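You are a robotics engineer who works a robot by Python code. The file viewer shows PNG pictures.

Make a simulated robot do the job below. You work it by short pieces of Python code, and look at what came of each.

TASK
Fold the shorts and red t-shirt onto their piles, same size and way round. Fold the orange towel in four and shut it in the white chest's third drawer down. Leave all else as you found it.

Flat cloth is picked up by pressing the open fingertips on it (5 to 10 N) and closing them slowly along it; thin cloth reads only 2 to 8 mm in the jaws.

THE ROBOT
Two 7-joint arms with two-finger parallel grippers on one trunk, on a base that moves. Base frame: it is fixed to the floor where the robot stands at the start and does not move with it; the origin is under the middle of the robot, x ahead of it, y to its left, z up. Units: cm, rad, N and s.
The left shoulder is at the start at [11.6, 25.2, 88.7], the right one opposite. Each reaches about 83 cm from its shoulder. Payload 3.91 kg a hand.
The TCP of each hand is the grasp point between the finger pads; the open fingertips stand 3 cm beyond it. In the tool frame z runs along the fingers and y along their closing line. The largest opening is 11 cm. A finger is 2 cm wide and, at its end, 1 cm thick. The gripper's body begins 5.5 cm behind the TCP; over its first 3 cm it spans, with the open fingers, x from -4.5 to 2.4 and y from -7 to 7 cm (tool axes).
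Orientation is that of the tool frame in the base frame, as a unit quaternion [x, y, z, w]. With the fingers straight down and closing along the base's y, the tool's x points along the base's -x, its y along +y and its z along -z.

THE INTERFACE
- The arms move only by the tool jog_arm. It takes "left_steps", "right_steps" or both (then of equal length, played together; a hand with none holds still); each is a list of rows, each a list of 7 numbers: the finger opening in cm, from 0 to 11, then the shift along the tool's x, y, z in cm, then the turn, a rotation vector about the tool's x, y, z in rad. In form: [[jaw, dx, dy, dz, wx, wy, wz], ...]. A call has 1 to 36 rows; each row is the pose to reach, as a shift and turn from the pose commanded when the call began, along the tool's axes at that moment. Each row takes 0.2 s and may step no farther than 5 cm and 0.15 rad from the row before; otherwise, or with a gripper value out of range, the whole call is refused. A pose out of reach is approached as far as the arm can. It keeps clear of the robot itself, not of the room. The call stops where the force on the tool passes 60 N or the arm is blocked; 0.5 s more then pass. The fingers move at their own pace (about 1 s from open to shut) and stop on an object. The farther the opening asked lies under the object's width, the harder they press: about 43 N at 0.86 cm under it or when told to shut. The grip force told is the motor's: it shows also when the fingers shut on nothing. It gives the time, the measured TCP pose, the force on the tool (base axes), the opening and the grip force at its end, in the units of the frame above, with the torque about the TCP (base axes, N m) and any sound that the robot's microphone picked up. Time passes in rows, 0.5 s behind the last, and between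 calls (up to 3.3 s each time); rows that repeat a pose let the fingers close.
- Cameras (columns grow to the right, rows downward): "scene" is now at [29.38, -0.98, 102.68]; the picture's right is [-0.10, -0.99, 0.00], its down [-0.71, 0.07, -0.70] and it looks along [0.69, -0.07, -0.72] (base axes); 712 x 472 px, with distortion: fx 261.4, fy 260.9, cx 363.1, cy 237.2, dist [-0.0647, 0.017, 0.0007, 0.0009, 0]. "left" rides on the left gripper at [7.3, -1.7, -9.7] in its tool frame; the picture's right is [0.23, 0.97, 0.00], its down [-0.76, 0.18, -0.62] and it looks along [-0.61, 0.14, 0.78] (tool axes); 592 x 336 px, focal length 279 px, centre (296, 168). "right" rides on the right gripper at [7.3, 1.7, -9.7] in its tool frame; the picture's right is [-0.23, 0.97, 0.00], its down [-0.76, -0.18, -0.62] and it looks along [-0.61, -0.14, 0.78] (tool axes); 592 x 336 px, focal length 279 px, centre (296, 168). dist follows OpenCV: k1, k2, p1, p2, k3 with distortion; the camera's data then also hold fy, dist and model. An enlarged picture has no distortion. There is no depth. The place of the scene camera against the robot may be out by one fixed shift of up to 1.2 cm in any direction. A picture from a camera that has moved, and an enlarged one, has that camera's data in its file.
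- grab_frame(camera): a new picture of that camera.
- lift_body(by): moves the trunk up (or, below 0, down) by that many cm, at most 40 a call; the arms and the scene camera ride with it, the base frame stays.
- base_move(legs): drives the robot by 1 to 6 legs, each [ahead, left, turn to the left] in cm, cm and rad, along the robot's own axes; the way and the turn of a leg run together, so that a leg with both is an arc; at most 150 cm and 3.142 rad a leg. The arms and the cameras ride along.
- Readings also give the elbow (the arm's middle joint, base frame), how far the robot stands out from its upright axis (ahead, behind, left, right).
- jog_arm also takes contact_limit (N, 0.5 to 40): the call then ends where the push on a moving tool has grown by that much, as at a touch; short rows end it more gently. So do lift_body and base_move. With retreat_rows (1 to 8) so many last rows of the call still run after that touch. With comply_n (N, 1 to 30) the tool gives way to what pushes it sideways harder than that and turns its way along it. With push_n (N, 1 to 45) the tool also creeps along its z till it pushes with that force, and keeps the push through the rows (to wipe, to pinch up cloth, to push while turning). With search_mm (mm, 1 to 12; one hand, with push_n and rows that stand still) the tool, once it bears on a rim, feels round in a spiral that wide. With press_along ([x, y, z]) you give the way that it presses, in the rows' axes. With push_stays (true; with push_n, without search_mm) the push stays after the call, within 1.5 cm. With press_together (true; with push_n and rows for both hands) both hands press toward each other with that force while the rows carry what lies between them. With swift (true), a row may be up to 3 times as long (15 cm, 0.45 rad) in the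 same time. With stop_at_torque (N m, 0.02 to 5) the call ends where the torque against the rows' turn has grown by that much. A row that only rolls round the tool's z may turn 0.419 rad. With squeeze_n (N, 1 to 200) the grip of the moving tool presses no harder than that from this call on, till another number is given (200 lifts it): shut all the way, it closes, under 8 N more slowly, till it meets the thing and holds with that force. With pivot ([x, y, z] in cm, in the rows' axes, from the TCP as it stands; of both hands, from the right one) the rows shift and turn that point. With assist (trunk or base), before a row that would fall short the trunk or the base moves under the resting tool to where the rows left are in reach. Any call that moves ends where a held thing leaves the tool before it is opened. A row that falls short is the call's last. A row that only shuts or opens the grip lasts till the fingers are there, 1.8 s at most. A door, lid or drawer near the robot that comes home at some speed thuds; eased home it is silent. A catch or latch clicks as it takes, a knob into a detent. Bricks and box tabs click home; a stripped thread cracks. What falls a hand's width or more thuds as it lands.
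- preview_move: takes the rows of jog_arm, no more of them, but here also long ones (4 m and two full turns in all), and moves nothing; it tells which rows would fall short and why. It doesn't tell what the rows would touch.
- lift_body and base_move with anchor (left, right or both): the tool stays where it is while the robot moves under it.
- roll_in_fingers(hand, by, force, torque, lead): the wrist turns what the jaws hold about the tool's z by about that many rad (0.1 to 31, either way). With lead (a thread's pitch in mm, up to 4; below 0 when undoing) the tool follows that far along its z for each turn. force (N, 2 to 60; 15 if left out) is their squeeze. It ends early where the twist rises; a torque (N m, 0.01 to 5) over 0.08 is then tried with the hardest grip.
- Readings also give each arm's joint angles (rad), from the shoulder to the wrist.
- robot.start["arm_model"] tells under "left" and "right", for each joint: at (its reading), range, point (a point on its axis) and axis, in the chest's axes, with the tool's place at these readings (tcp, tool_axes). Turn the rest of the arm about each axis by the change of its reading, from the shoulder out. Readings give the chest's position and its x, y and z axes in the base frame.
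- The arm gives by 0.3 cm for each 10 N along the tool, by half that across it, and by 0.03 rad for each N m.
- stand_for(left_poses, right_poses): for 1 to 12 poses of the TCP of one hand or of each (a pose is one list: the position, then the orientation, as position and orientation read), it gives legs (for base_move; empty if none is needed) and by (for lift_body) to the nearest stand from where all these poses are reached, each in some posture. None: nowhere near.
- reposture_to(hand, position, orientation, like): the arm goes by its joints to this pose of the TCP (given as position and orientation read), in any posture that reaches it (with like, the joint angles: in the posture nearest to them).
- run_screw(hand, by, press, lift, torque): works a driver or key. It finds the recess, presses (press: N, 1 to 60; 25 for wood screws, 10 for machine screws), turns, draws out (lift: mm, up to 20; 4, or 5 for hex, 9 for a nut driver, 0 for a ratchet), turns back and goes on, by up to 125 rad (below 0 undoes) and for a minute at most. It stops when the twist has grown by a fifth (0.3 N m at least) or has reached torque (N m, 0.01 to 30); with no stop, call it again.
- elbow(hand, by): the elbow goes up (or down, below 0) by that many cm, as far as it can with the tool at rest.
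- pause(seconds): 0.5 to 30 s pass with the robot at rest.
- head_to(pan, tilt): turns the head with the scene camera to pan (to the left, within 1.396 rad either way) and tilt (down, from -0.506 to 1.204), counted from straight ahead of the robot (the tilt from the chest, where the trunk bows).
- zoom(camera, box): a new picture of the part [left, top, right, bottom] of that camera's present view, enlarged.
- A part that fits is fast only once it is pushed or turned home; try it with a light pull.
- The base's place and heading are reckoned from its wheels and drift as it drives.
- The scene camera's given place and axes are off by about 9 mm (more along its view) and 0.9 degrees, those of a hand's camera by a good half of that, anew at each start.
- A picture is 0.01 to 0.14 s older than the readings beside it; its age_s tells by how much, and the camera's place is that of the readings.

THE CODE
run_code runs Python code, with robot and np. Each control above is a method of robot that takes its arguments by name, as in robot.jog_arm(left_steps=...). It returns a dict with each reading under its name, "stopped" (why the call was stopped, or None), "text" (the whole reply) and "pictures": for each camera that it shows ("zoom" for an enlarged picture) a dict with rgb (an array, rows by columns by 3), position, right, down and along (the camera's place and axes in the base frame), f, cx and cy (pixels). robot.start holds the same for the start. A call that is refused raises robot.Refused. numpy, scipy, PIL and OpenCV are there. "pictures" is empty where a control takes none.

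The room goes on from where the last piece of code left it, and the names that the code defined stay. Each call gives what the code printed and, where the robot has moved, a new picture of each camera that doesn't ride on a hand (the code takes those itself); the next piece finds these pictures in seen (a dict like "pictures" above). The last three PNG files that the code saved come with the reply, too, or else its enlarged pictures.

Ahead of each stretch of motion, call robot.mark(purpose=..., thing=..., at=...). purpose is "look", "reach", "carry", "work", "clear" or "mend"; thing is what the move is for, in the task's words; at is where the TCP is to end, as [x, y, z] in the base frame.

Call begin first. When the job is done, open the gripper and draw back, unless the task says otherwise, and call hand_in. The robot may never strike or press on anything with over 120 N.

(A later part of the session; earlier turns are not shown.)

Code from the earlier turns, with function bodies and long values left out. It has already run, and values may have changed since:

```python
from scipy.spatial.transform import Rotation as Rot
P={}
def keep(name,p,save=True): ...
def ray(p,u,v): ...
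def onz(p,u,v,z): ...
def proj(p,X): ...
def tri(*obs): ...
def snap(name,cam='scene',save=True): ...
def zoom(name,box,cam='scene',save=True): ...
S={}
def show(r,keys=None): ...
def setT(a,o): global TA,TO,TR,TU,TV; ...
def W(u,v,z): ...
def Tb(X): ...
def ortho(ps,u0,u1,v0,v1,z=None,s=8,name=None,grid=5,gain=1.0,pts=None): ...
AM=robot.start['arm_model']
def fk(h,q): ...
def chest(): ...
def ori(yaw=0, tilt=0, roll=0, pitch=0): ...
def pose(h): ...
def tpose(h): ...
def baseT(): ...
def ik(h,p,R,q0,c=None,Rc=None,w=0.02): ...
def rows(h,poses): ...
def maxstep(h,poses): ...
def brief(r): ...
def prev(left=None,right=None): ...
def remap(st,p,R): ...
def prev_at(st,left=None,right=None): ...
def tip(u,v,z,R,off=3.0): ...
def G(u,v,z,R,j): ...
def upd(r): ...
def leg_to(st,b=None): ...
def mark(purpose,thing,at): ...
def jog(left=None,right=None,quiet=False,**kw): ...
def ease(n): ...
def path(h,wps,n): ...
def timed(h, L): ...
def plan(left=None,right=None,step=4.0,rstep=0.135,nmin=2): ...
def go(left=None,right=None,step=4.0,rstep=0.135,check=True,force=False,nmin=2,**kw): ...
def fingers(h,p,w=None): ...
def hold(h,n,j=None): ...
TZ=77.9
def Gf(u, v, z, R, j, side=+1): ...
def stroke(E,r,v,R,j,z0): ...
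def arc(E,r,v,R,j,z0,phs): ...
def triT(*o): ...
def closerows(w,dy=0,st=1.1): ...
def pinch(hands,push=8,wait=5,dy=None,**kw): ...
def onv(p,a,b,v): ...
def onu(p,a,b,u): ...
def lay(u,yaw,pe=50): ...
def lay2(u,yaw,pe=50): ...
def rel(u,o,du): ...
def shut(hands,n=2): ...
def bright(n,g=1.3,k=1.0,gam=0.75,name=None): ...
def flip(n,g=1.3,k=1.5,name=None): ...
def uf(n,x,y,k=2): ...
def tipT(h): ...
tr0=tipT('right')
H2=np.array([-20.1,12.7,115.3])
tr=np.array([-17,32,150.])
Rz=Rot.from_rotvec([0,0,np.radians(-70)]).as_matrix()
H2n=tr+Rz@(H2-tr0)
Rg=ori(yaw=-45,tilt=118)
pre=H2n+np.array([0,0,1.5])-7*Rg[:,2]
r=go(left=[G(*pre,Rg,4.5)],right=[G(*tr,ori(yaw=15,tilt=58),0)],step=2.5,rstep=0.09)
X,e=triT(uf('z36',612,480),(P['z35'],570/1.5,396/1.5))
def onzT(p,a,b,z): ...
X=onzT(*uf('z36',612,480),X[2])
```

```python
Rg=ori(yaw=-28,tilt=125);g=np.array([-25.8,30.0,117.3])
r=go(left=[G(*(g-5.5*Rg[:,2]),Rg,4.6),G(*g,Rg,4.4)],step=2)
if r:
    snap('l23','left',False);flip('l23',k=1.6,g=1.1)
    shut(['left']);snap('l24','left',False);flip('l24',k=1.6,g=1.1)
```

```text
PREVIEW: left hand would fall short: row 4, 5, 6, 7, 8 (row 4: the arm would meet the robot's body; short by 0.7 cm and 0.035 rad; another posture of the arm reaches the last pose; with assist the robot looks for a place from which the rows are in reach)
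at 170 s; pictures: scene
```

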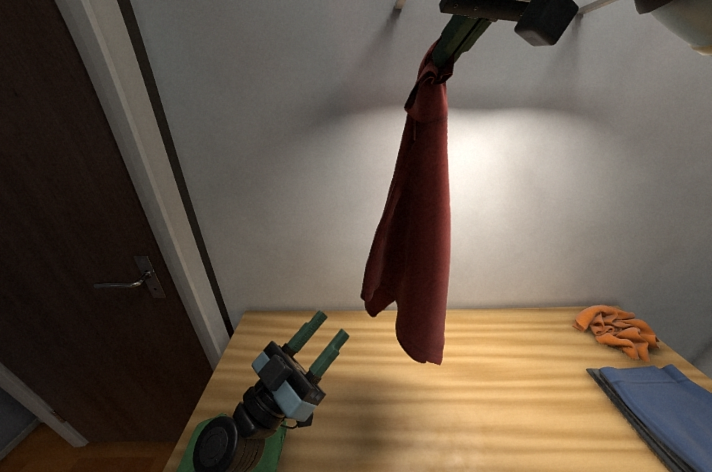

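```python
print(Tb(S['left_elbow']),S['left_joint angles'])
Rg=ori(yaw=-39,tilt=118);g=np.array([-25.7,29.9,117.2])
r=go(left=[G(*(g-5.5*Rg[:,2]+np.array([-0.3,0,0])),Rg,4.8),G(*g,Rg,4.6)],step=2)
if r:
    snap('l23','left',False);flip('l23',k=1.6,g=1.1)
    shut(['left']);snap('l24','left',False);flip('l24',k=1.6,g=1.1)
```

```text
[-52.42 -18.08  92.42] [0.073, 0.031, -0.223, 2.091, 1.782, -0.492, -1.504]
left: T[-27.32  27.89 115.78] z-ax[0.56 0.69 0.47] y-ax[-0.78  0.63 -0.  ] F[ 1.56 -0.7  -1.1 ] w=4.52 g=0.0
right: T[-16.38  29.51 151.57] z-ax[-0.23  0.82 -0.53] y-ax[-0.96 -0.26 -0.  ] F[-0.41 -0.08 -0.9 ] w=0.23 g=43.2
t 171.3 base [-26.76 -19.41  -0.  ] {'stopped': None, "left joints allow a turn about the tool's z of": [4.887, 0.0]}
left: T[-27.32  27.9  115.75] z-ax[0.56 0.69 0.47] y-ax[-0.78  0.63 -0.  ] F[ 1.56 -0.7  -1.1 ] w=0.23 g=42.8
right: T[-16.36  29.53 151.57] z-ax[-0.22  0.82 -0.53] y-ax[-0.96 -0.26 -0.  ] F[-0.41 -0.08 -0.8 ] w=0.23 g=43.1
t 172.5 base [-26.76 -19.41  -0.  ] {'stopped': None, "left joints allow a turn about the tool's z of": [4.887, 0.0]}
at 173 s; pictures: scene, l23.png, l24.png
```

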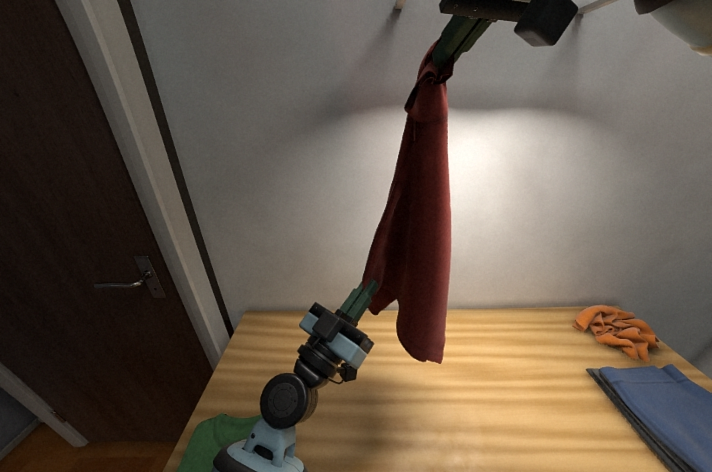

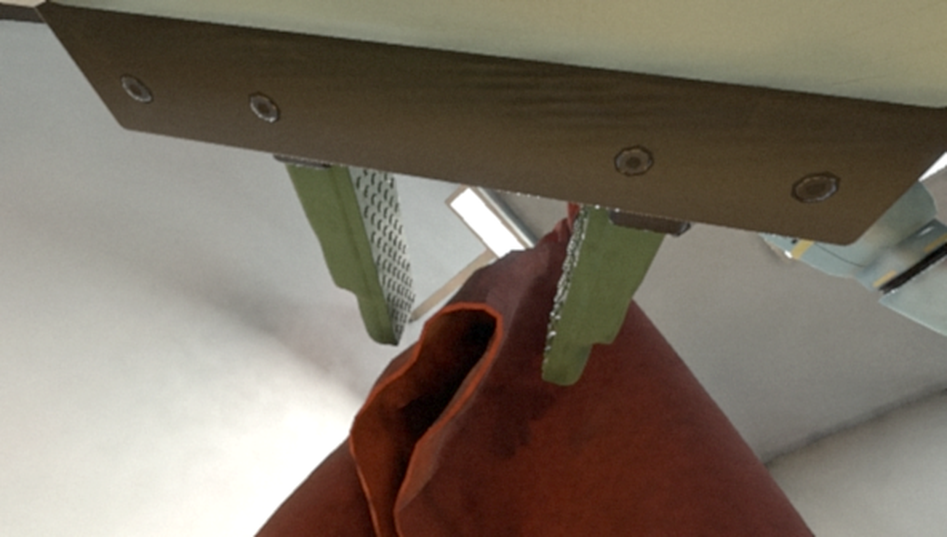

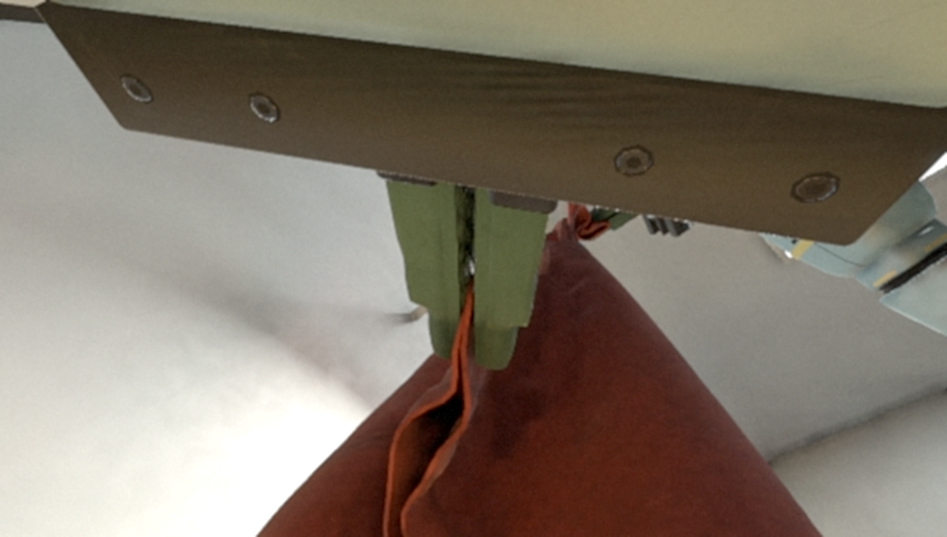

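```python
def oriv(z,x):
    z=np.array(z,float);z/=np.linalg.norm(z);x=np.array(x,float);x-=z*(x@z);x/=np.linalg.norm(x)
    return np.stack([x,np.cross(z,x),z],1)
mark('work','red t-shirt',(-26,27,142))
L=[G(-33,28,124,oriv((0.65,0.7,0.15),(-0.5,0.5,-0.7)),0),G(-33,27,133,oriv((0.7,0.6,-0.25),(-0.5,0.7,0.4)),0),G(-27,27,141,ori(yaw=110,tilt=-55),0)]
Rr2=[G(-9,30,140,ori(yaw=40,tilt=60),0),G(-6,28,126,ori(yaw=65,tilt=70),0),G(-11,27,114,ori(yaw=85,tilt=80),0)]
r=go(left=L,right=Rr2,step=3,rstep=0.135)
if r:
    o=ori(yaw=85,tilt=80)
    jog(right=[G(-11,27,114,o,4)]*2,quiet=True)
    r=go(right=[G(-4,27,106,ori(yaw=85,tilt=85),5)],step=3)
    snap('s24',save=False);zoom('z37',(240,220,520,410),save=False);bright('z37',k=1.5)
    snap('r21','right',False);zoom('z38',(130,0,470,210),'right',save=False);flip('z38',k=2,g=1.1)
    print(Tb(S['left_elbow']),S['left_joint angles'])
```

```text
PREVIEW: left hand would fall short: row 33 (row 33: joint 6, 7 at its end (1 is at the shoulder); short by 0.1 cm and 0.087 rad; another posture of the arm reaches the last pose; with assist the robot looks for a place from which the rows are in reach)
at 173 s; pictures: scene
```

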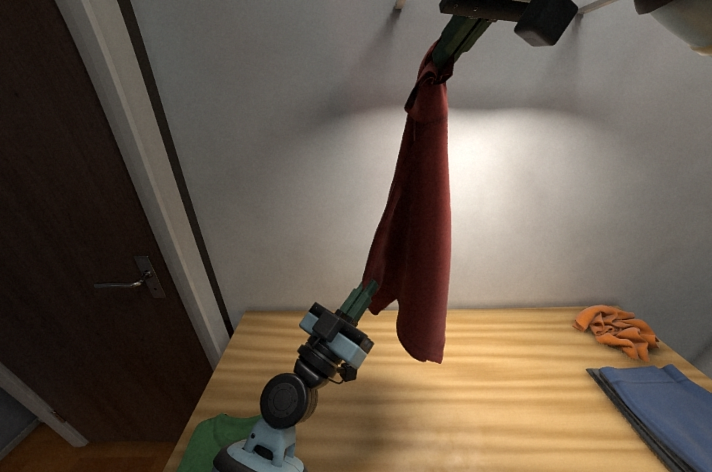

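```python
print(S['left_joint angles'],Tb(S['left_elbow']))
rng=np.random.default_rng(0)
def sols(h,p,R,n=25):
    out=[]
    rg=np.array(AM[h]['range'])
    for i in range(n):
        q0=np.array([0.8,0.7,-0.7,1.6,rng.uniform(-2.5,2.5),rng.choice([-1.2,1.2]),rng.uniform(-2.8,2.8)])
        q,e=ik(h,W(*p),TR@R,q0,w=0.3)
        if e<0.1 and not any(np.abs(q[4:]-o[4:]).max()<0.8 for o in out):out.append(q)
    return out
for nm,g_ in [('hang',G(-27,27,141,ori(yaw=110,tilt=-55),0)),('hold',G(-42,35,125,ori(yaw=90,tilt=-40,pitch=20),0)),('end',G(-42,8,80,ori(yaw=90,tilt=-20,pitch=40),0))]:
    print(nm);[print('  ',q) for q in sols('left',g_[0],g_[1])]
tests={'A':[G(-30,28,128,ori(yaw=-45,tilt=80),0),G(-27,27,141,ori(yaw=-70,tilt=50),0)],
'B':[G(-30,28,126,ori(yaw=-45,tilt=70),0),G(-29,27,133,oriv((0.6,0.5,-0.6),(0.6,-0.7,0)),0),G(-27,27,141,ori(yaw=110,tilt=-55),0)],
'C':L[:2]+[G(-27,27,141,ori(yaw=125,tilt=-65),0)]}
for n_,w in tests.items():
    o=plan(left=w)['left'];o=o[1::2]+[o[-1]] if len(o)>36 else o
    print(n_,len(o),prev(left=o)['text'])
```

```text
[0.291, -0.08, -0.379, 1.936, 1.433, -0.267, -1.299] [-48.27 -11.04  93.59]
hang
   [ 2.86  0.37 -2.41  1.59  0.15  0.72 -0.89]
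   [ 1.89  0.47 -0.93  1.59 -1.37  1.32  0.03]
   [ 2.32  0.59 -1.58  1.59  2.25 -0.93  2.97]
hold
   [ 2.08  0.8  -1.69  1.52 -0.95  1.06 -1.04]
   [ 1.65  0.73 -1.02  1.52  1.8  -1.37  2.25]
   [ 2.58 -0.37  2.53  1.51  1.44  1.46 -2.45]
   [ 2.58  0.56 -2.54  1.52 -0.14  0.8  -1.56]
end
   [ 0.75  0.97 -1.78  2.25 -0.35 -0.97 -2.91]
   [-0.49  0.06 -0.12  2.25 -2.83  0.93 -1.67]
   [-0.31  0.59 -0.51  2.25  0.04 -0.82  2.25]
   [ 0.5   0.98 -1.5   2.25  2.83  0.93  0.06]
   [-0.5  -0.21  0.03  2.25  0.38 -1.03  1.14]
A 13 every row is in reach
B 36 left hand would fall short: row 36 (row 36: joint 6, 7 at its end (1 is at the shoulder); short by 0.4 cm and 0.07 rad; another posture of the arm reaches the last pose; with assist the robot looks for a place from which the rows are in reach)
C 31 every row is in reach
at 173 s; pictures: scene
```

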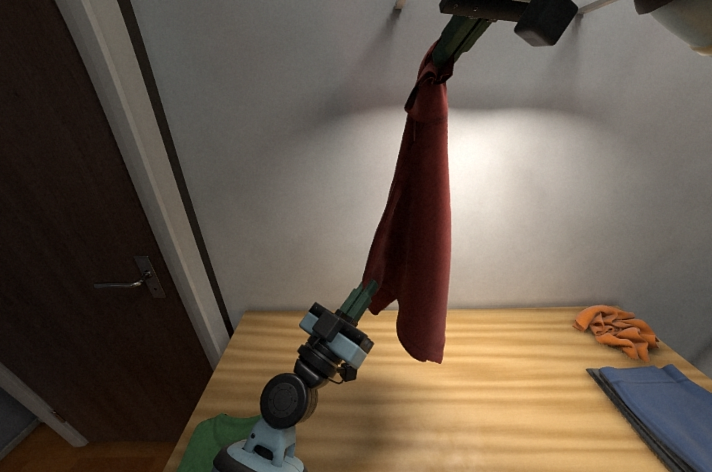

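```python
L=[G(-32,28,124,ori(yaw=-45,tilt=92),0),G(-32,27,133,ori(yaw=-55,tilt=68),0),G(-27,27,141,ori(yaw=-68,tilt=52),0)]
r=go(left=L,right=Rr2,step=3,rstep=0.135)
if r:
    o=ori(yaw=85,tilt=80)
    jog(right=[G(-11,27,114,o,4)]*2,quiet=True)
    zf=np.array([0.78,0.28,-0.58])
    Lr=[G(-27,27,141,oriv(zf,(0.3,-0.95,0)),0),G(-27,27,141,ori(yaw=105,tilt=-55),0)]
    r=go(left=Lr,right=[G(-5,27,110,ori(yaw=85,tilt=82),5),G(-4,27,106,ori(yaw=85,tilt=85),5)],step=3,rstep=0.14)
    snap('s24',save=False);zoom('z37',(240,220,520,410),save=False);bright('z37',k=1.5)
    snap('r21','right',False);zoom('z38',(130,0,470,210),'right',save=False);flip('z38',k=2,g=1.1)
    print(Tb(S['left_elbow']),S['left_joint angles'])
```

```text
left: T[-29.11  26.1  142.85] z-ax[ 0.73  0.3  -0.62] y-ax[-0.38  0.93  0.01] F[ 0.41  0.17 -1.7 ] w=0.23 g=42.9
right: T[ -8.09  26.74 114.55] z-ax[-0.98  0.09 -0.17] y-ax[-0.09 -1.    0.  ] F[-0.08  0.31 -0.1 ] w=0.23 g=43.3
t 177.1 base [-26.77 -19.41  -0.  ] {'stopped': None, "left joints allow a turn about the tool's z of": [2.967, -2.967], "right joints allow a turn about the tool's z of": [4.538, -2.094]}
left: T[-29.34  26.39 142.68] z-ax[ 0.79  0.21 -0.57] y-ax[ 0.26 -0.97 -0.  ] F[ 0.29 -0.12 -1.4 ] w=0.23 g=42.7
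right: T[ -0.97  26.75 106.23] z-ax[-0.99  0.08 -0.08] y-ax[-0.08 -1.    0.  ] F[-0.3   0.02 -0.3 ] w=4.95 g=0.0
t 184.9 base [-26.75 -19.41  -0.  ] {'stopped': None, "left joints allow a turn about the tool's z of": [5.934, 0.0], "right joints allow a turn about the tool's z of": [4.712, -1.745]}
[-48.59  14.25 124.09] [1.566, -0.089, -0.126, 1.531, 1.138, -2.007, 2.995]
at 186 s; pictures: scene, z37.png, z38.png
```

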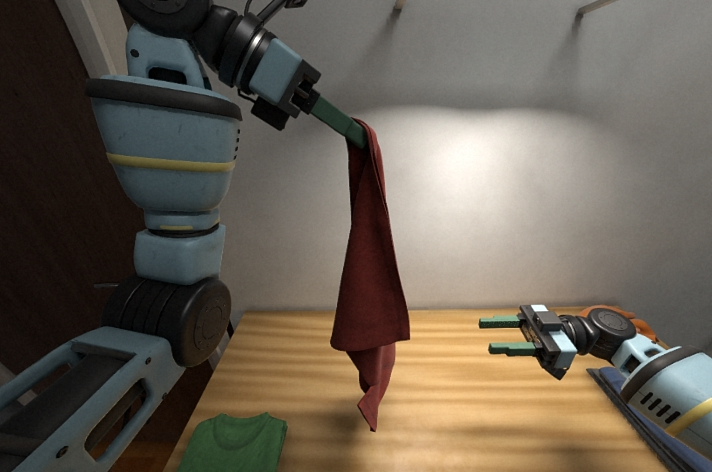

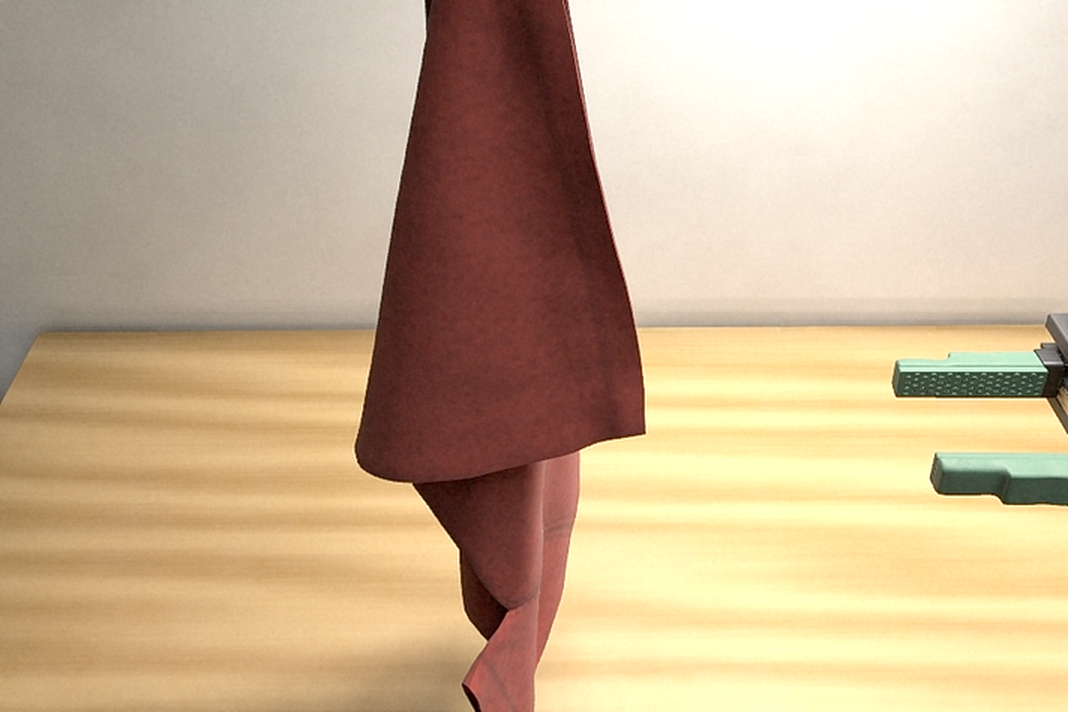

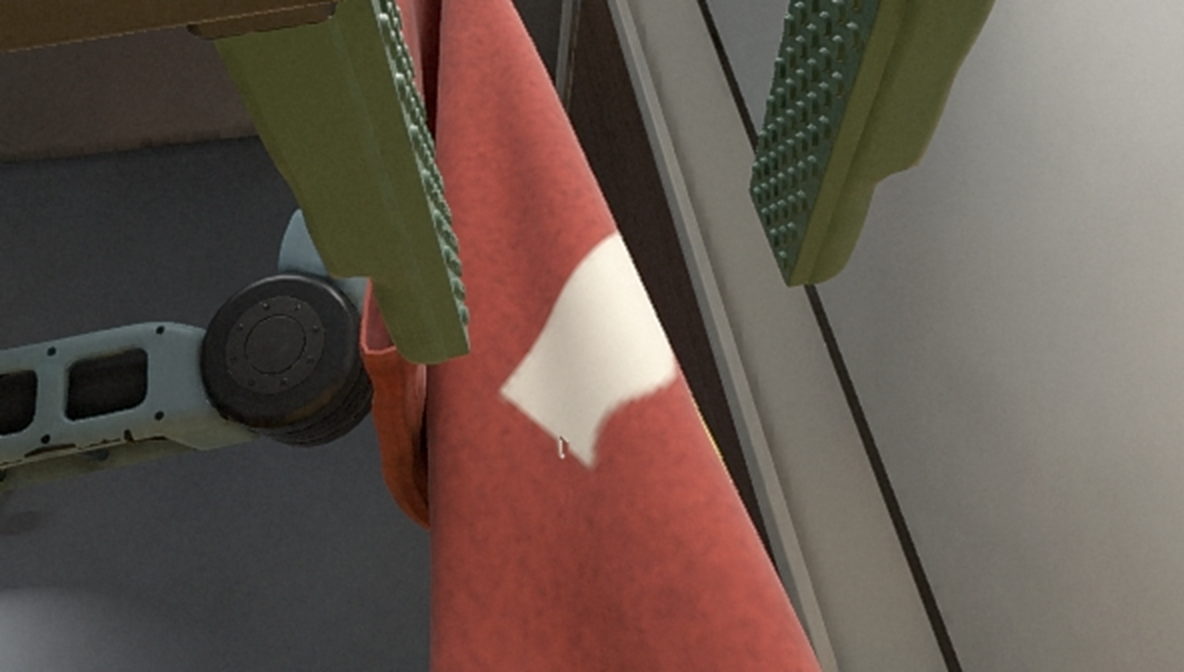

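```python
X,e=triT(uf('z38',377,351),(P['z37'],645/1.5,434/1.5));print(X,e)
Y,e=triT(uf('z38',428,525),(P['z37'],385/1.5,478/1.5));print(Y,e)
Rg=ori(yaw=90,tilt=120)
g=X+np.array([-2.8,0,2.3])
mark('reach','red t-shirt',g)
r=go(right=[G(*(g-7*Rg[:,2]),Rg,4.2)],step=3)
if r:
    snap('r22','right',False);zoom('z39',(130,0,470,210),'right',save=False);flip('z39',k=2,g=1.1)
    zoom('z40',(350,290,470,380),save=False);bright('z40',k=1.3)
```

```text
[-18.87  22.21 111.05] [0.3, 0.3]
[-30.69  22.6  107.91] [0.48, 0.48]
left: T[-29.39  26.35 142.72] z-ax[ 0.79  0.21 -0.57] y-ax[ 0.26 -0.97 -0.01] F[ 0.09 -0.21 -1.4 ] w=0.23 g=42.9
right: T[-13.07  22.25 108.37] z-ax[-0.87  0.    0.5 ] y-ax[-0.01 -1.   -0.  ] F[-0.09  0.21  0.  ] w=4.17 g=0.0
t 188.1 base [-26.76 -19.41  -0.  ] {'stopped': None, "right joints allow a turn about the tool's z of": [4.712, -1.745]}
at 188 s; pictures: scene, z39.png, z40.png
```

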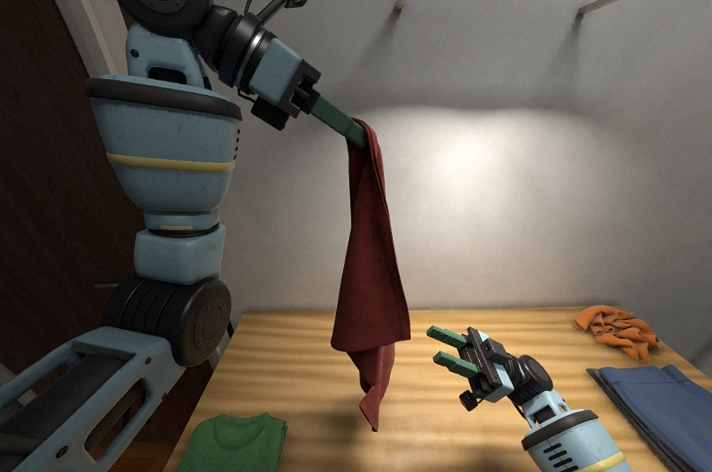

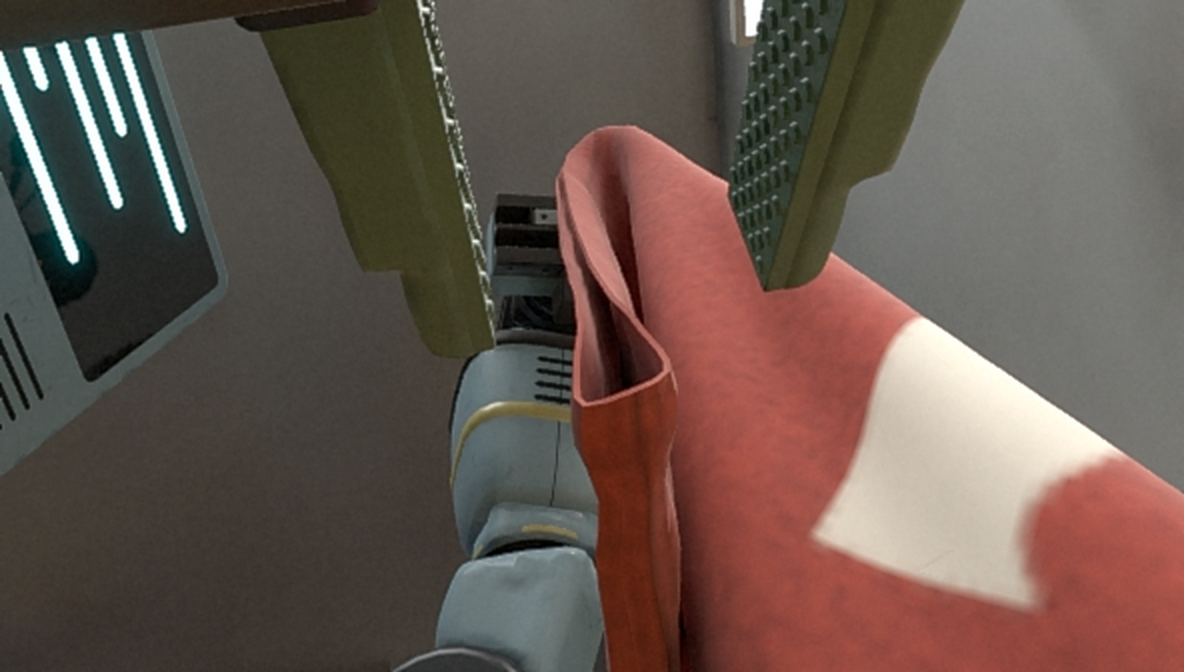

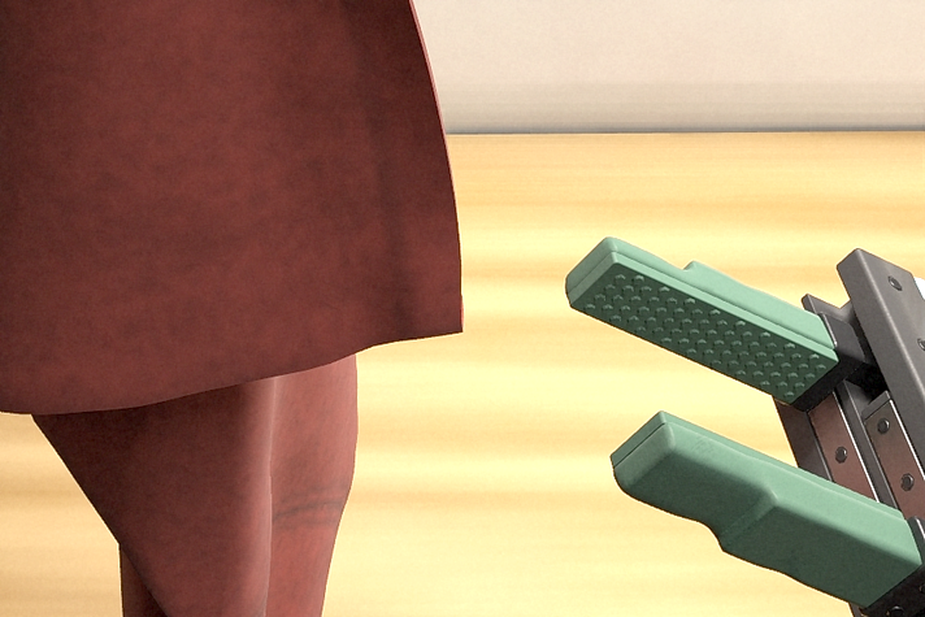

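```python
r=go(right=[G(*(g+[0,0.1,0]),Rg,3.4)],step=2)
shut(['right']);snap('r23','right',False);flip('r23',k=1.4,g=1.1)
if 0.15<S['right_gripper_width']<0.35:
    mark('work','red t-shirt',(-5,34,130))
    L=[G(-32,30,137,ori(yaw=102,tilt=-50),0),G(-33,34,130,ori(yaw=95,tilt=-42,pitch=12),0)]
    Rr2=[G(-13,27,119,ori(yaw=90,tilt=85),0),G(-6.5,34,130,ori(yaw=90,tilt=42,pitch=12),0)]
    r=go(left=L,right=Rr2,step=2.5,rstep=0.1)
    snap('s25',save=False);zoom('z41',(260,150,560,400),save=False);bright('z41',k=1.5)
```

```text
left: T[-29.39  26.36 142.71] z-ax[ 0.79  0.21 -0.57] y-ax[ 0.26 -0.97 -0.01] F[ 0.29 -0.12 -1.6 ] w=0.23 g=42.9
right: T[-19.06  22.37 111.83] z-ax[-0.87 -0.    0.5 ] y-ax[ 0. -1. -0.] F[ 0.   0.  -0.3] w=3.55 g=0.1
t 189.4 base [-26.76 -19.41  -0.  ] {'stopped': None, "right joints allow a turn about the tool's z of": [4.712, -1.745]}
left: T[-29.37  26.36 142.71] z-ax[ 0.79  0.21 -0.57] y-ax[ 0.26 -0.97 -0.01] F[ 0.29 -0.12 -1.5 ] w=0.23 g=43.4
right: T[-19.05  22.38 111.82] z-ax[-0.87 -0.01  0.5 ] y-ax[ 0.01 -1.   -0.  ] F[-0.2   0.01 -0.2 ] w=0.27 g=42.9
t 190.4 base [-26.76 -19.41  -0.  ] {'stopped': None, "right joints allow a turn about the tool's z of": [4.712, -1.745]}
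left: T[-34.97  33.28 132.1 ] z-ax[ 0.67  0.21 -0.71] y-ax[ 0.09 -0.97 -0.2 ] F[ 0.5  -0.03 -0.9 ] w=0.23 g=43.2
right: T[ -4.39  33.41 132.12] z-ax[-0.67  0.16 -0.73] y-ax[-0.01 -0.98 -0.2 ] F[-0.29  0.12 -0.6 ] w=0.27 g=43.0
t 194.7 base [-26.76 -19.41  -0.  ] {'stopped': None, "left joints allow a turn about the tool's z of": [5.411, -0.524], "right joints allow a turn about the tool's z of": [4.014, -2.094]}
at 196 s; pictures: scene, r23.png, z41.png
```

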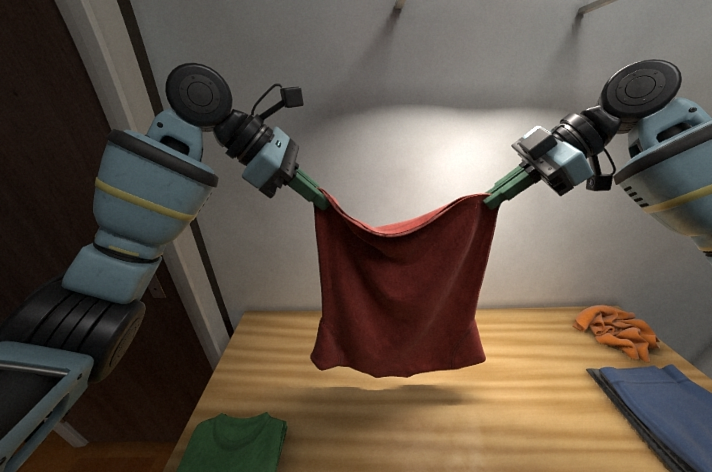

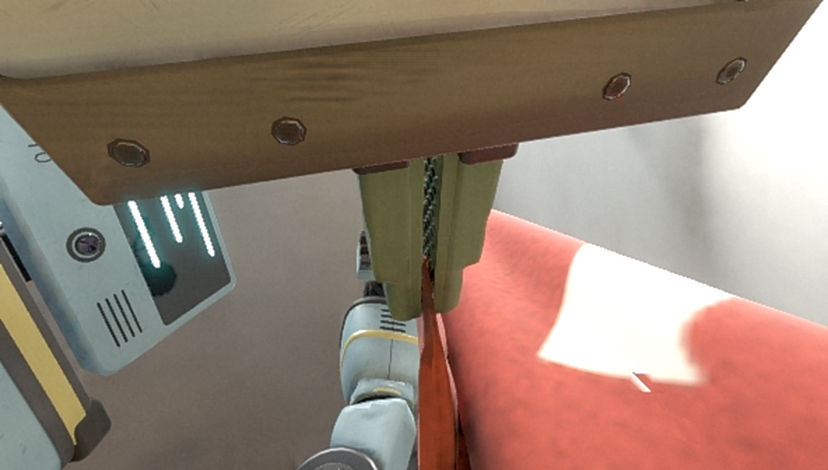

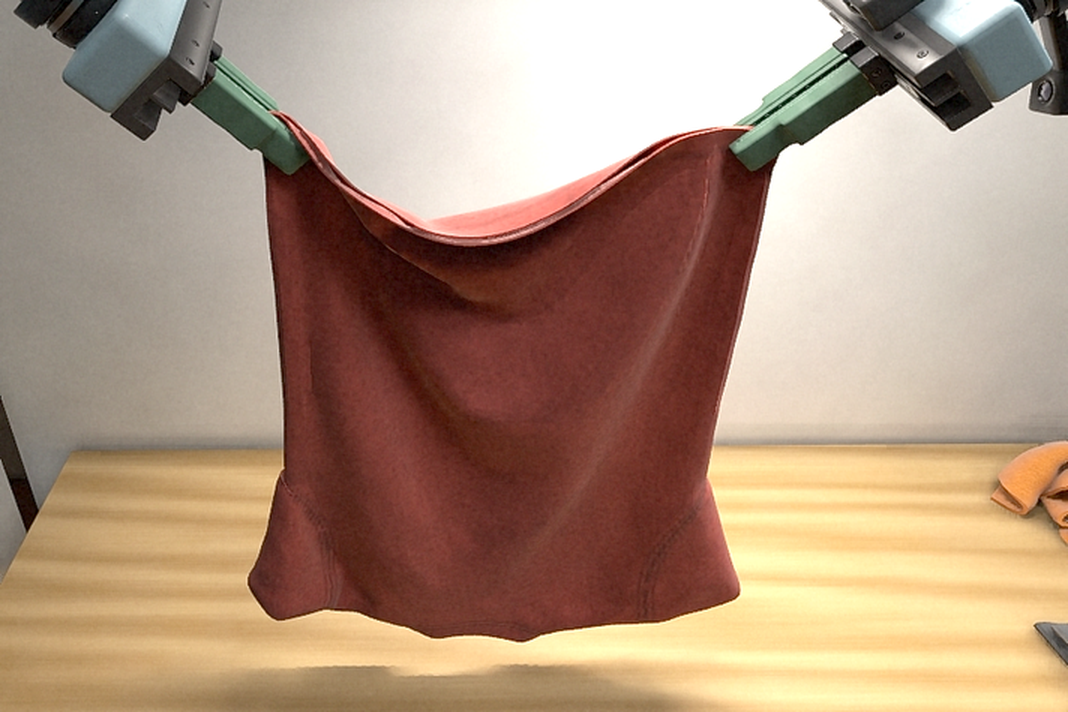

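```python
z41=P['z41']
print([onv(z41,x/1.5,y/1.5,35) for x,y in [(435,637),(525,640),(335,610),(650,622),(285,468),(708,478),(248,580),(740,595)]])
r=go(left=[G(-33.5,36,130,ori(yaw=92,tilt=-40,pitch=15),0)],right=[G(-2.5,36,130,ori(yaw=90,tilt=40,pitch=15),0)],step=1.5)
snap('s25',save=False);zoom('z41',(260,150,560,400),save=False);bright('z41',k=1.5)
snap('r23','right');snap('l23','left')
```

```text
[array([-23.22,  35.  ,  79.97]), array([-14.53,  35.  ,  79.48]), array([-32.64,  35.  ,  84.09]), array([-2.94, 35.  , 82.23]), array([-35.91,  35.  , 102.29]), array([ -1.4 ,  35.  , 101.11]), array([-40.32,  35.  ,  88.4 ]), array([ 4.66, 35.  , 86.19])]
left: T[-35.42  35.38 132.18] z-ax[ 0.65  0.22 -0.73] y-ax[ 0.03 -0.97 -0.26] F[ 0.79 -0.15 -1.  ] w=0.23 g=42.5
right: T[ -0.61  35.5  132.19] z-ax[-0.65  0.2  -0.74] y-ax[ 0.01 -0.97 -0.26] F[-0.9   0.06 -0.4 ] w=0.27 g=43.1
t 199.7 base [-26.76 -19.41  -0.  ] {'stopped': None, "left joints allow a turn about the tool's z of": [5.411, -0.698], "right joints allow a turn about the tool's z of": [4.014, -1.92]}
at 201 s; pictures: scene, z41.png, r23.png, l23.png
```

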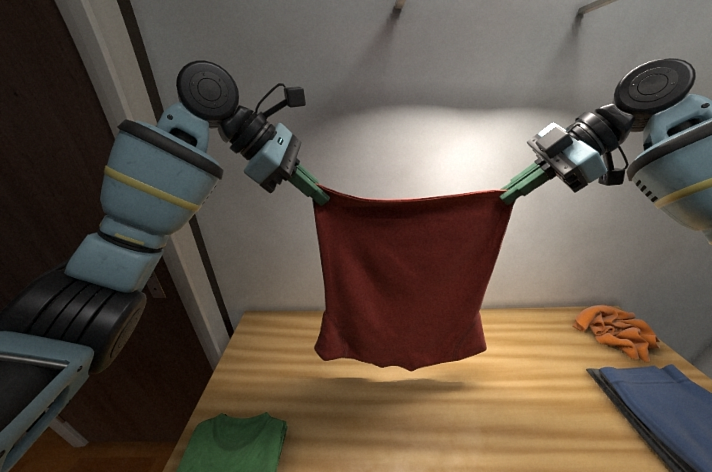

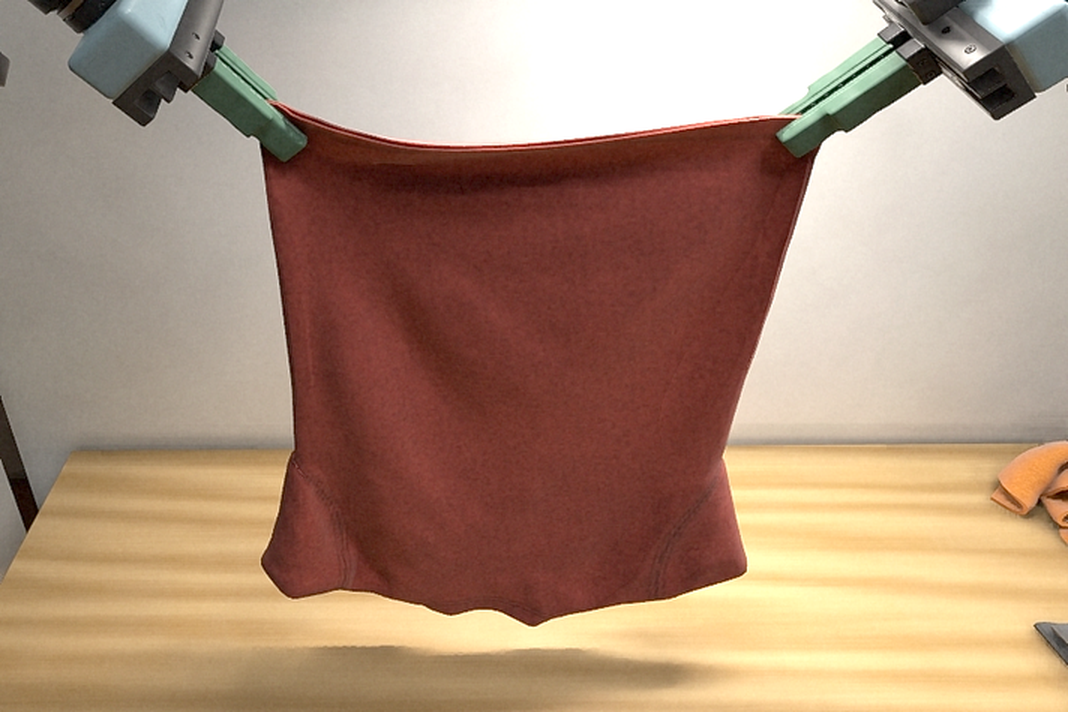

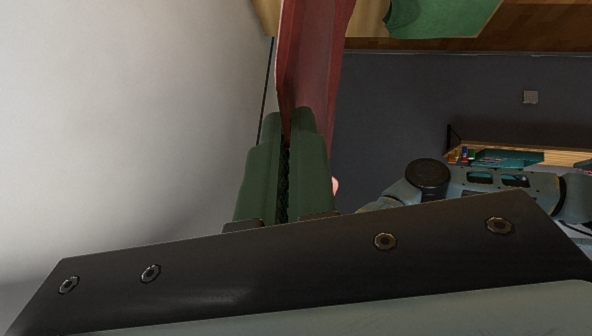

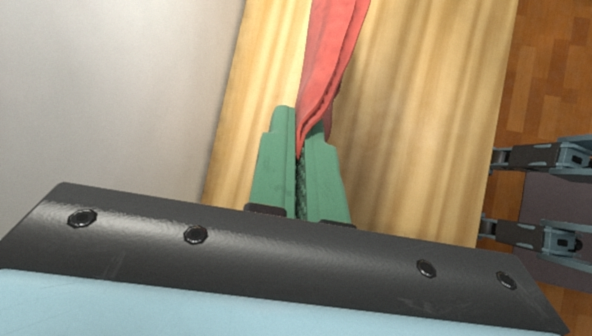

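```python
def layT(u,sg,v0=53,ve=6.5):
    o=lambda t,p:ori(yaw=90,tilt=sg*t,pitch=p)
    return [G(u,v0,131,o(38,42),0),G(u,v0-3,126,o(36,42),0),G(u,(v0+ve)/2-3,105,o(30,36),0),G(u,ve+5,87.5,o(22,34),0),G(u,ve,TZ+2.0,o(18,36),0)]
uc=-15
for st in [baseT(),baseT()+[8,0,0],baseT()+[8,-3,0]]:
    o=plan(left=layT(uc-15.6,-1),right=layT(uc+15.6,1),step=4.5)
    print(st,len(o['left']),prev_at(st,o['left'][1::2]+o['left'][-1:],o['right'][1::2]+o['right'][-1:]))
```

```text
[-26.76 -19.41  -0.  ] 25 right hand would fall short: row 2, 3 (row 2: the arm is stretched; short by 1.8 cm and 0.035 rad; another posture of the arm reaches the last pose; with assist the robot looks for a place from which the rows are in reach)
[-18.76 -19.41  -0.  ] 25 every row is in reach
[-18.76 -22.41  -0.  ] 25 left hand would fall short: row 2, 3 (row 2: the arm is stretched; short by 3.1 cm and 0.07 rad; another posture of the arm reaches the last pose; with assist the robot looks for a place from which the rows are in reach)
right hand would fall short: row 2, 3 (row 2: the arm is stretched; short by 4.3 cm and 0.105 rad; another posture of the arm reaches the last pose; with assist the robot looks for a place from which the rows are in reach)
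at 201 s; pictures: scene
```

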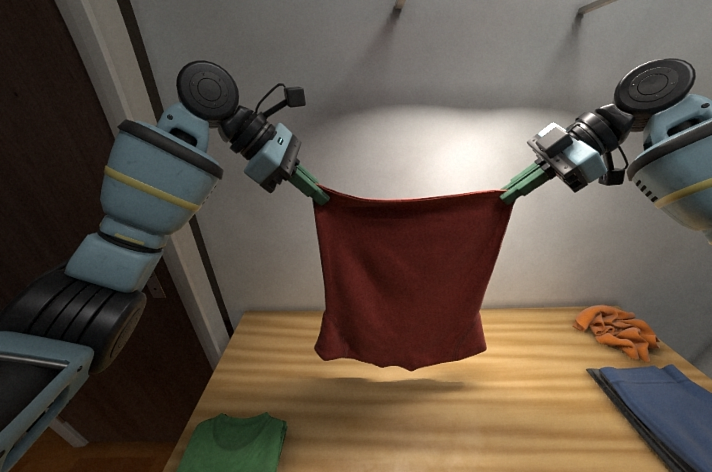

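```python
def layT(u,sg,v0=53,ve=6.5):
    o=lambda t,p:ori(yaw=90,tilt=sg*t,pitch=p)
    return [G(u,v0,131.5,o(32,52),0),G(u,v0-3,126.5,o(32,48),0),G(u,(v0+ve)/2-3,105.5,o(28,38),0),G(u,ve+5,88,o(22,34),0),G(u,ve,TZ+2.0,o(18,36),0)]
uc=-16
mark('work','red t-shirt',(uc,6.5,TZ+4))
L=layT(uc-15.6,-1);Rr2=layT(uc+15.6,1)
r=go(left=L,right=Rr2,step=3.6)
snap('s26',save=False);zoom('z42',(270,290,570,470),save=False);bright('z42',k=1.5,g=1.0)
snap('r23','right');snap('l23','left')
```

```text
left: T[-32.81   4.94  82.16] z-ax[ 0.31  0.56 -0.77] y-ax[-0.01 -0.81 -0.59] F[ 1.62  0.2  -0.3 ] w=0.23 g=42.8
right: T[ 0.49  4.81 82.29] z-ax[-0.31  0.56 -0.77] y-ax[ 0.   -0.81 -0.59] F[-1.2  -0.03 -0.3 ] w=0.27 g=43.1
t 208.2 base [-26.76 -19.41  -0.  ] {'stopped': None, "left joints allow a turn about the tool's z of": [6.283, 0.0], "right joints allow a turn about the tool's z of": [5.061, -3.316]}
at 209 s; pictures: scene, z42.png, r23.png, l23.png
```

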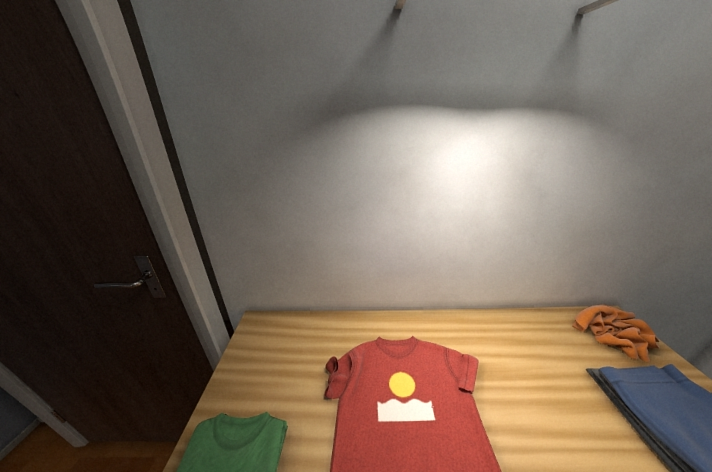

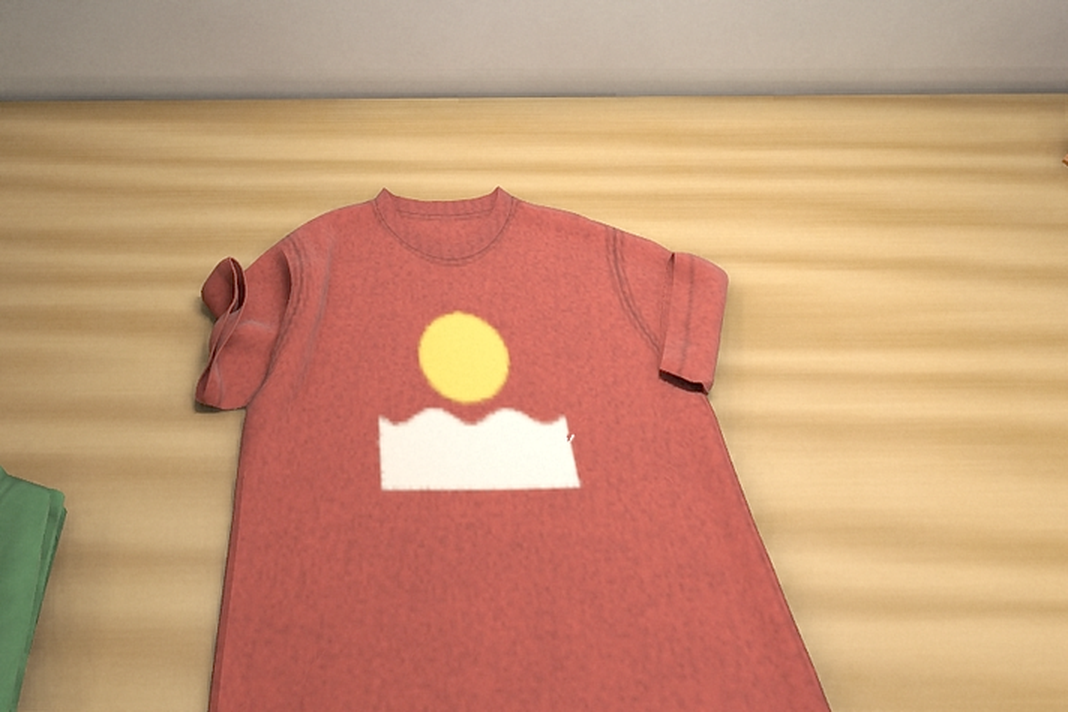

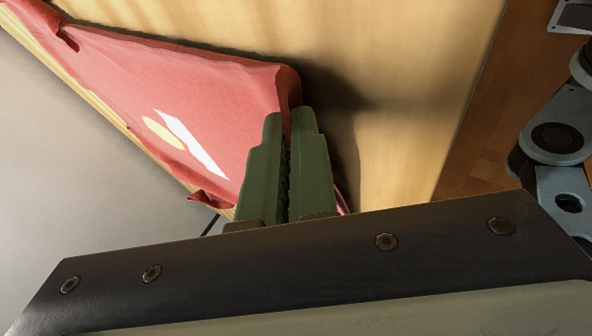

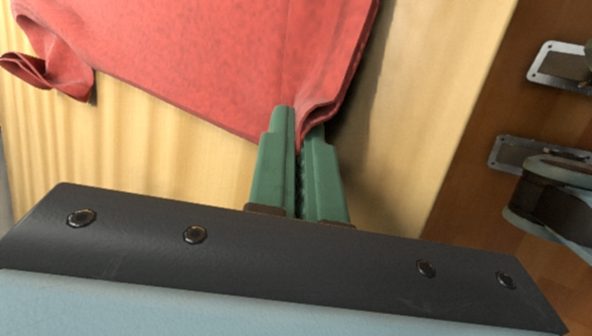

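```python
mark('clear','red t-shirt',(uc,0,TZ+14))
oL=ori(yaw=90,tilt=-18,pitch=44);oR=ori(yaw=90,tilt=18,pitch=44)
r=go(left=[G(uc-15.5,6.2,TZ+1.7,oL,0)],right=[G(uc+15.5,6.2,TZ+1.7,oR,0)],step=1)
r=jog(left=[G(uc-15.5,6.2,TZ+2.2,oL,1.8)]*2,right=[G(uc+15.5,6.2,TZ+2.2,oR,1.8)]*2,quiet=True)
r=go(left=[G(uc-17,3.0,TZ+2.3,oL,2.0),G(uc-19.5,1,TZ+4,oL,2.4)],right=[G(uc+17,3.0,TZ+2.3,oR,2.0),G(uc+19.5,1,TZ+4,oR,2.4)],step=1.6)
snap('r23','right');snap('l23','left')
print(S['left_joint angles'],S['right_joint angles'])
```

```text
left: T[-32.48   4.22  81.7 ] z-ax[ 0.31  0.66 -0.69] y-ax[ 0.   -0.72 -0.69] F[ 1.32  0.22 -0.5 ] w=0.23 g=43.4
right: T[ 0.36  4.23 81.66] z-ax[-0.31  0.66 -0.68] y-ax[-0.   -0.72 -0.7 ] F[-1.   -0.04 -0.1 ] w=0.27 g=43.3
t 209.9 base [-26.76 -19.41  -0.  ] {'stopped': None, "left joints allow a turn about the tool's z of": [6.283, 0.0], "right joints allow a turn about the tool's z of": [5.236, -3.491]}
PREVIEW: left hand would fall short: row 1, 2, 3, 4, 5, 6 (row 1: the arm would meet the robot's body; short by 0.4 cm and 0.0 rad; no clear posture reaches the last pose from here; it does with the base -10.0 cm ahead and 0.0 to the left; it does with the tool turned by [0.017, -0.384, -0.367] rad about the base axes; with assist the robot looks for a place from which the rows are in reach)
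[0.246, 0.595, -1.33, 2.169, -0.456, -1.161, 2.96] [-0.026, 1.246, -1.009, 2.236, -0.55, -0.62, 0.171]
at 211 s; pictures: scene, r23.png, l23.png
```

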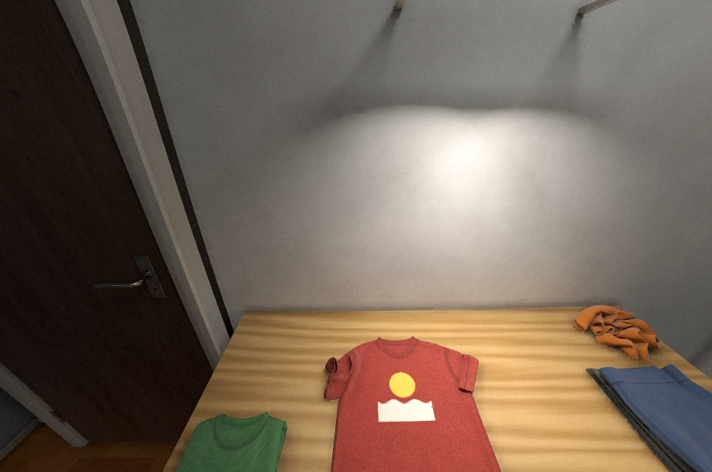

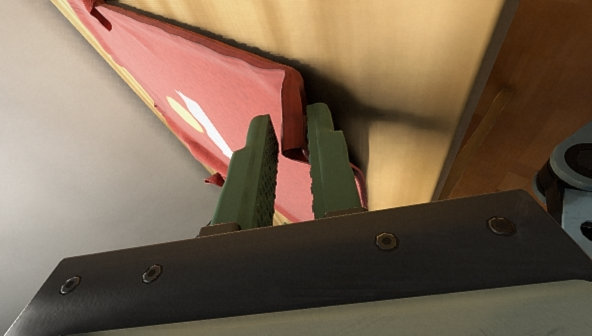

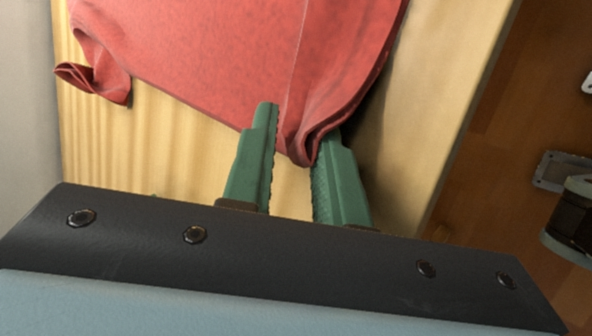

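```python
r=brief(robot.base_move(legs=[[-8,0,0]]))
snap('r23','right');snap('l23','left')
r=go(left=[G(-37,1,TZ+8,ori(yaw=70,tilt=-12,pitch=30),3),G(-44,8,TZ+13,ori(yaw=0,tilt=5),4)],right=[G(4,1,TZ+8,ori(yaw=70,tilt=15,pitch=30),3),G(14,12,TZ+13,ori(yaw=10,tilt=10),4)],step=4)
upd(robot.head_to(pan=0,tilt=0.68))
snap('s27',save=False);zoom('z43',(290,245,530,435),save=False);zoom('z44',(175,315,325,435),save=False)
ortho([P['s27'],P['z43'],P['z44']],-72,20,-4,62,z=TZ+.4,s=13,name='map')
```

```text
left: T[-32.38  -3.68  82.09] z-ax[ 0.31  0.66 -0.69] y-ax[ 0.   -0.72 -0.69] F[ 0.8  -0.05 -0.5 ] w=1.83 g=0.1
right: T[ 0.48 -3.75 82.09] z-ax[-0.31  0.66 -0.68] y-ax[-0.   -0.72 -0.69] F[-0.51 -0.07 -0.2 ] w=1.76 g=0.2
t 212.5 base [-27.02 -27.22  -0.  ] {'stopped': None}
left: T[-44.03   7.71  93.95] z-ax[-0.    0.08 -1.  ] y-ax[-1.  0.  0.] F[ 0.7   0.06 -0.3 ] w=4.06 g=0.1
right: T[14.07 11.4  93.89] z-ax[-0.03  0.17 -0.98] y-ax[-0.98 -0.17 -0.  ] F[-0.41 -0.17 -0.2 ] w=3.98 g=0.1
t 216.1 base [-27.02 -27.24  -0.  ] {'stopped': None, "left joints allow a turn about the tool's z of": [4.538, -1.92], "right joints allow a turn about the tool's z of": [3.142, -3.491]}
at 217 s; pictures: scene, r23.png, l23.png, map.png
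```

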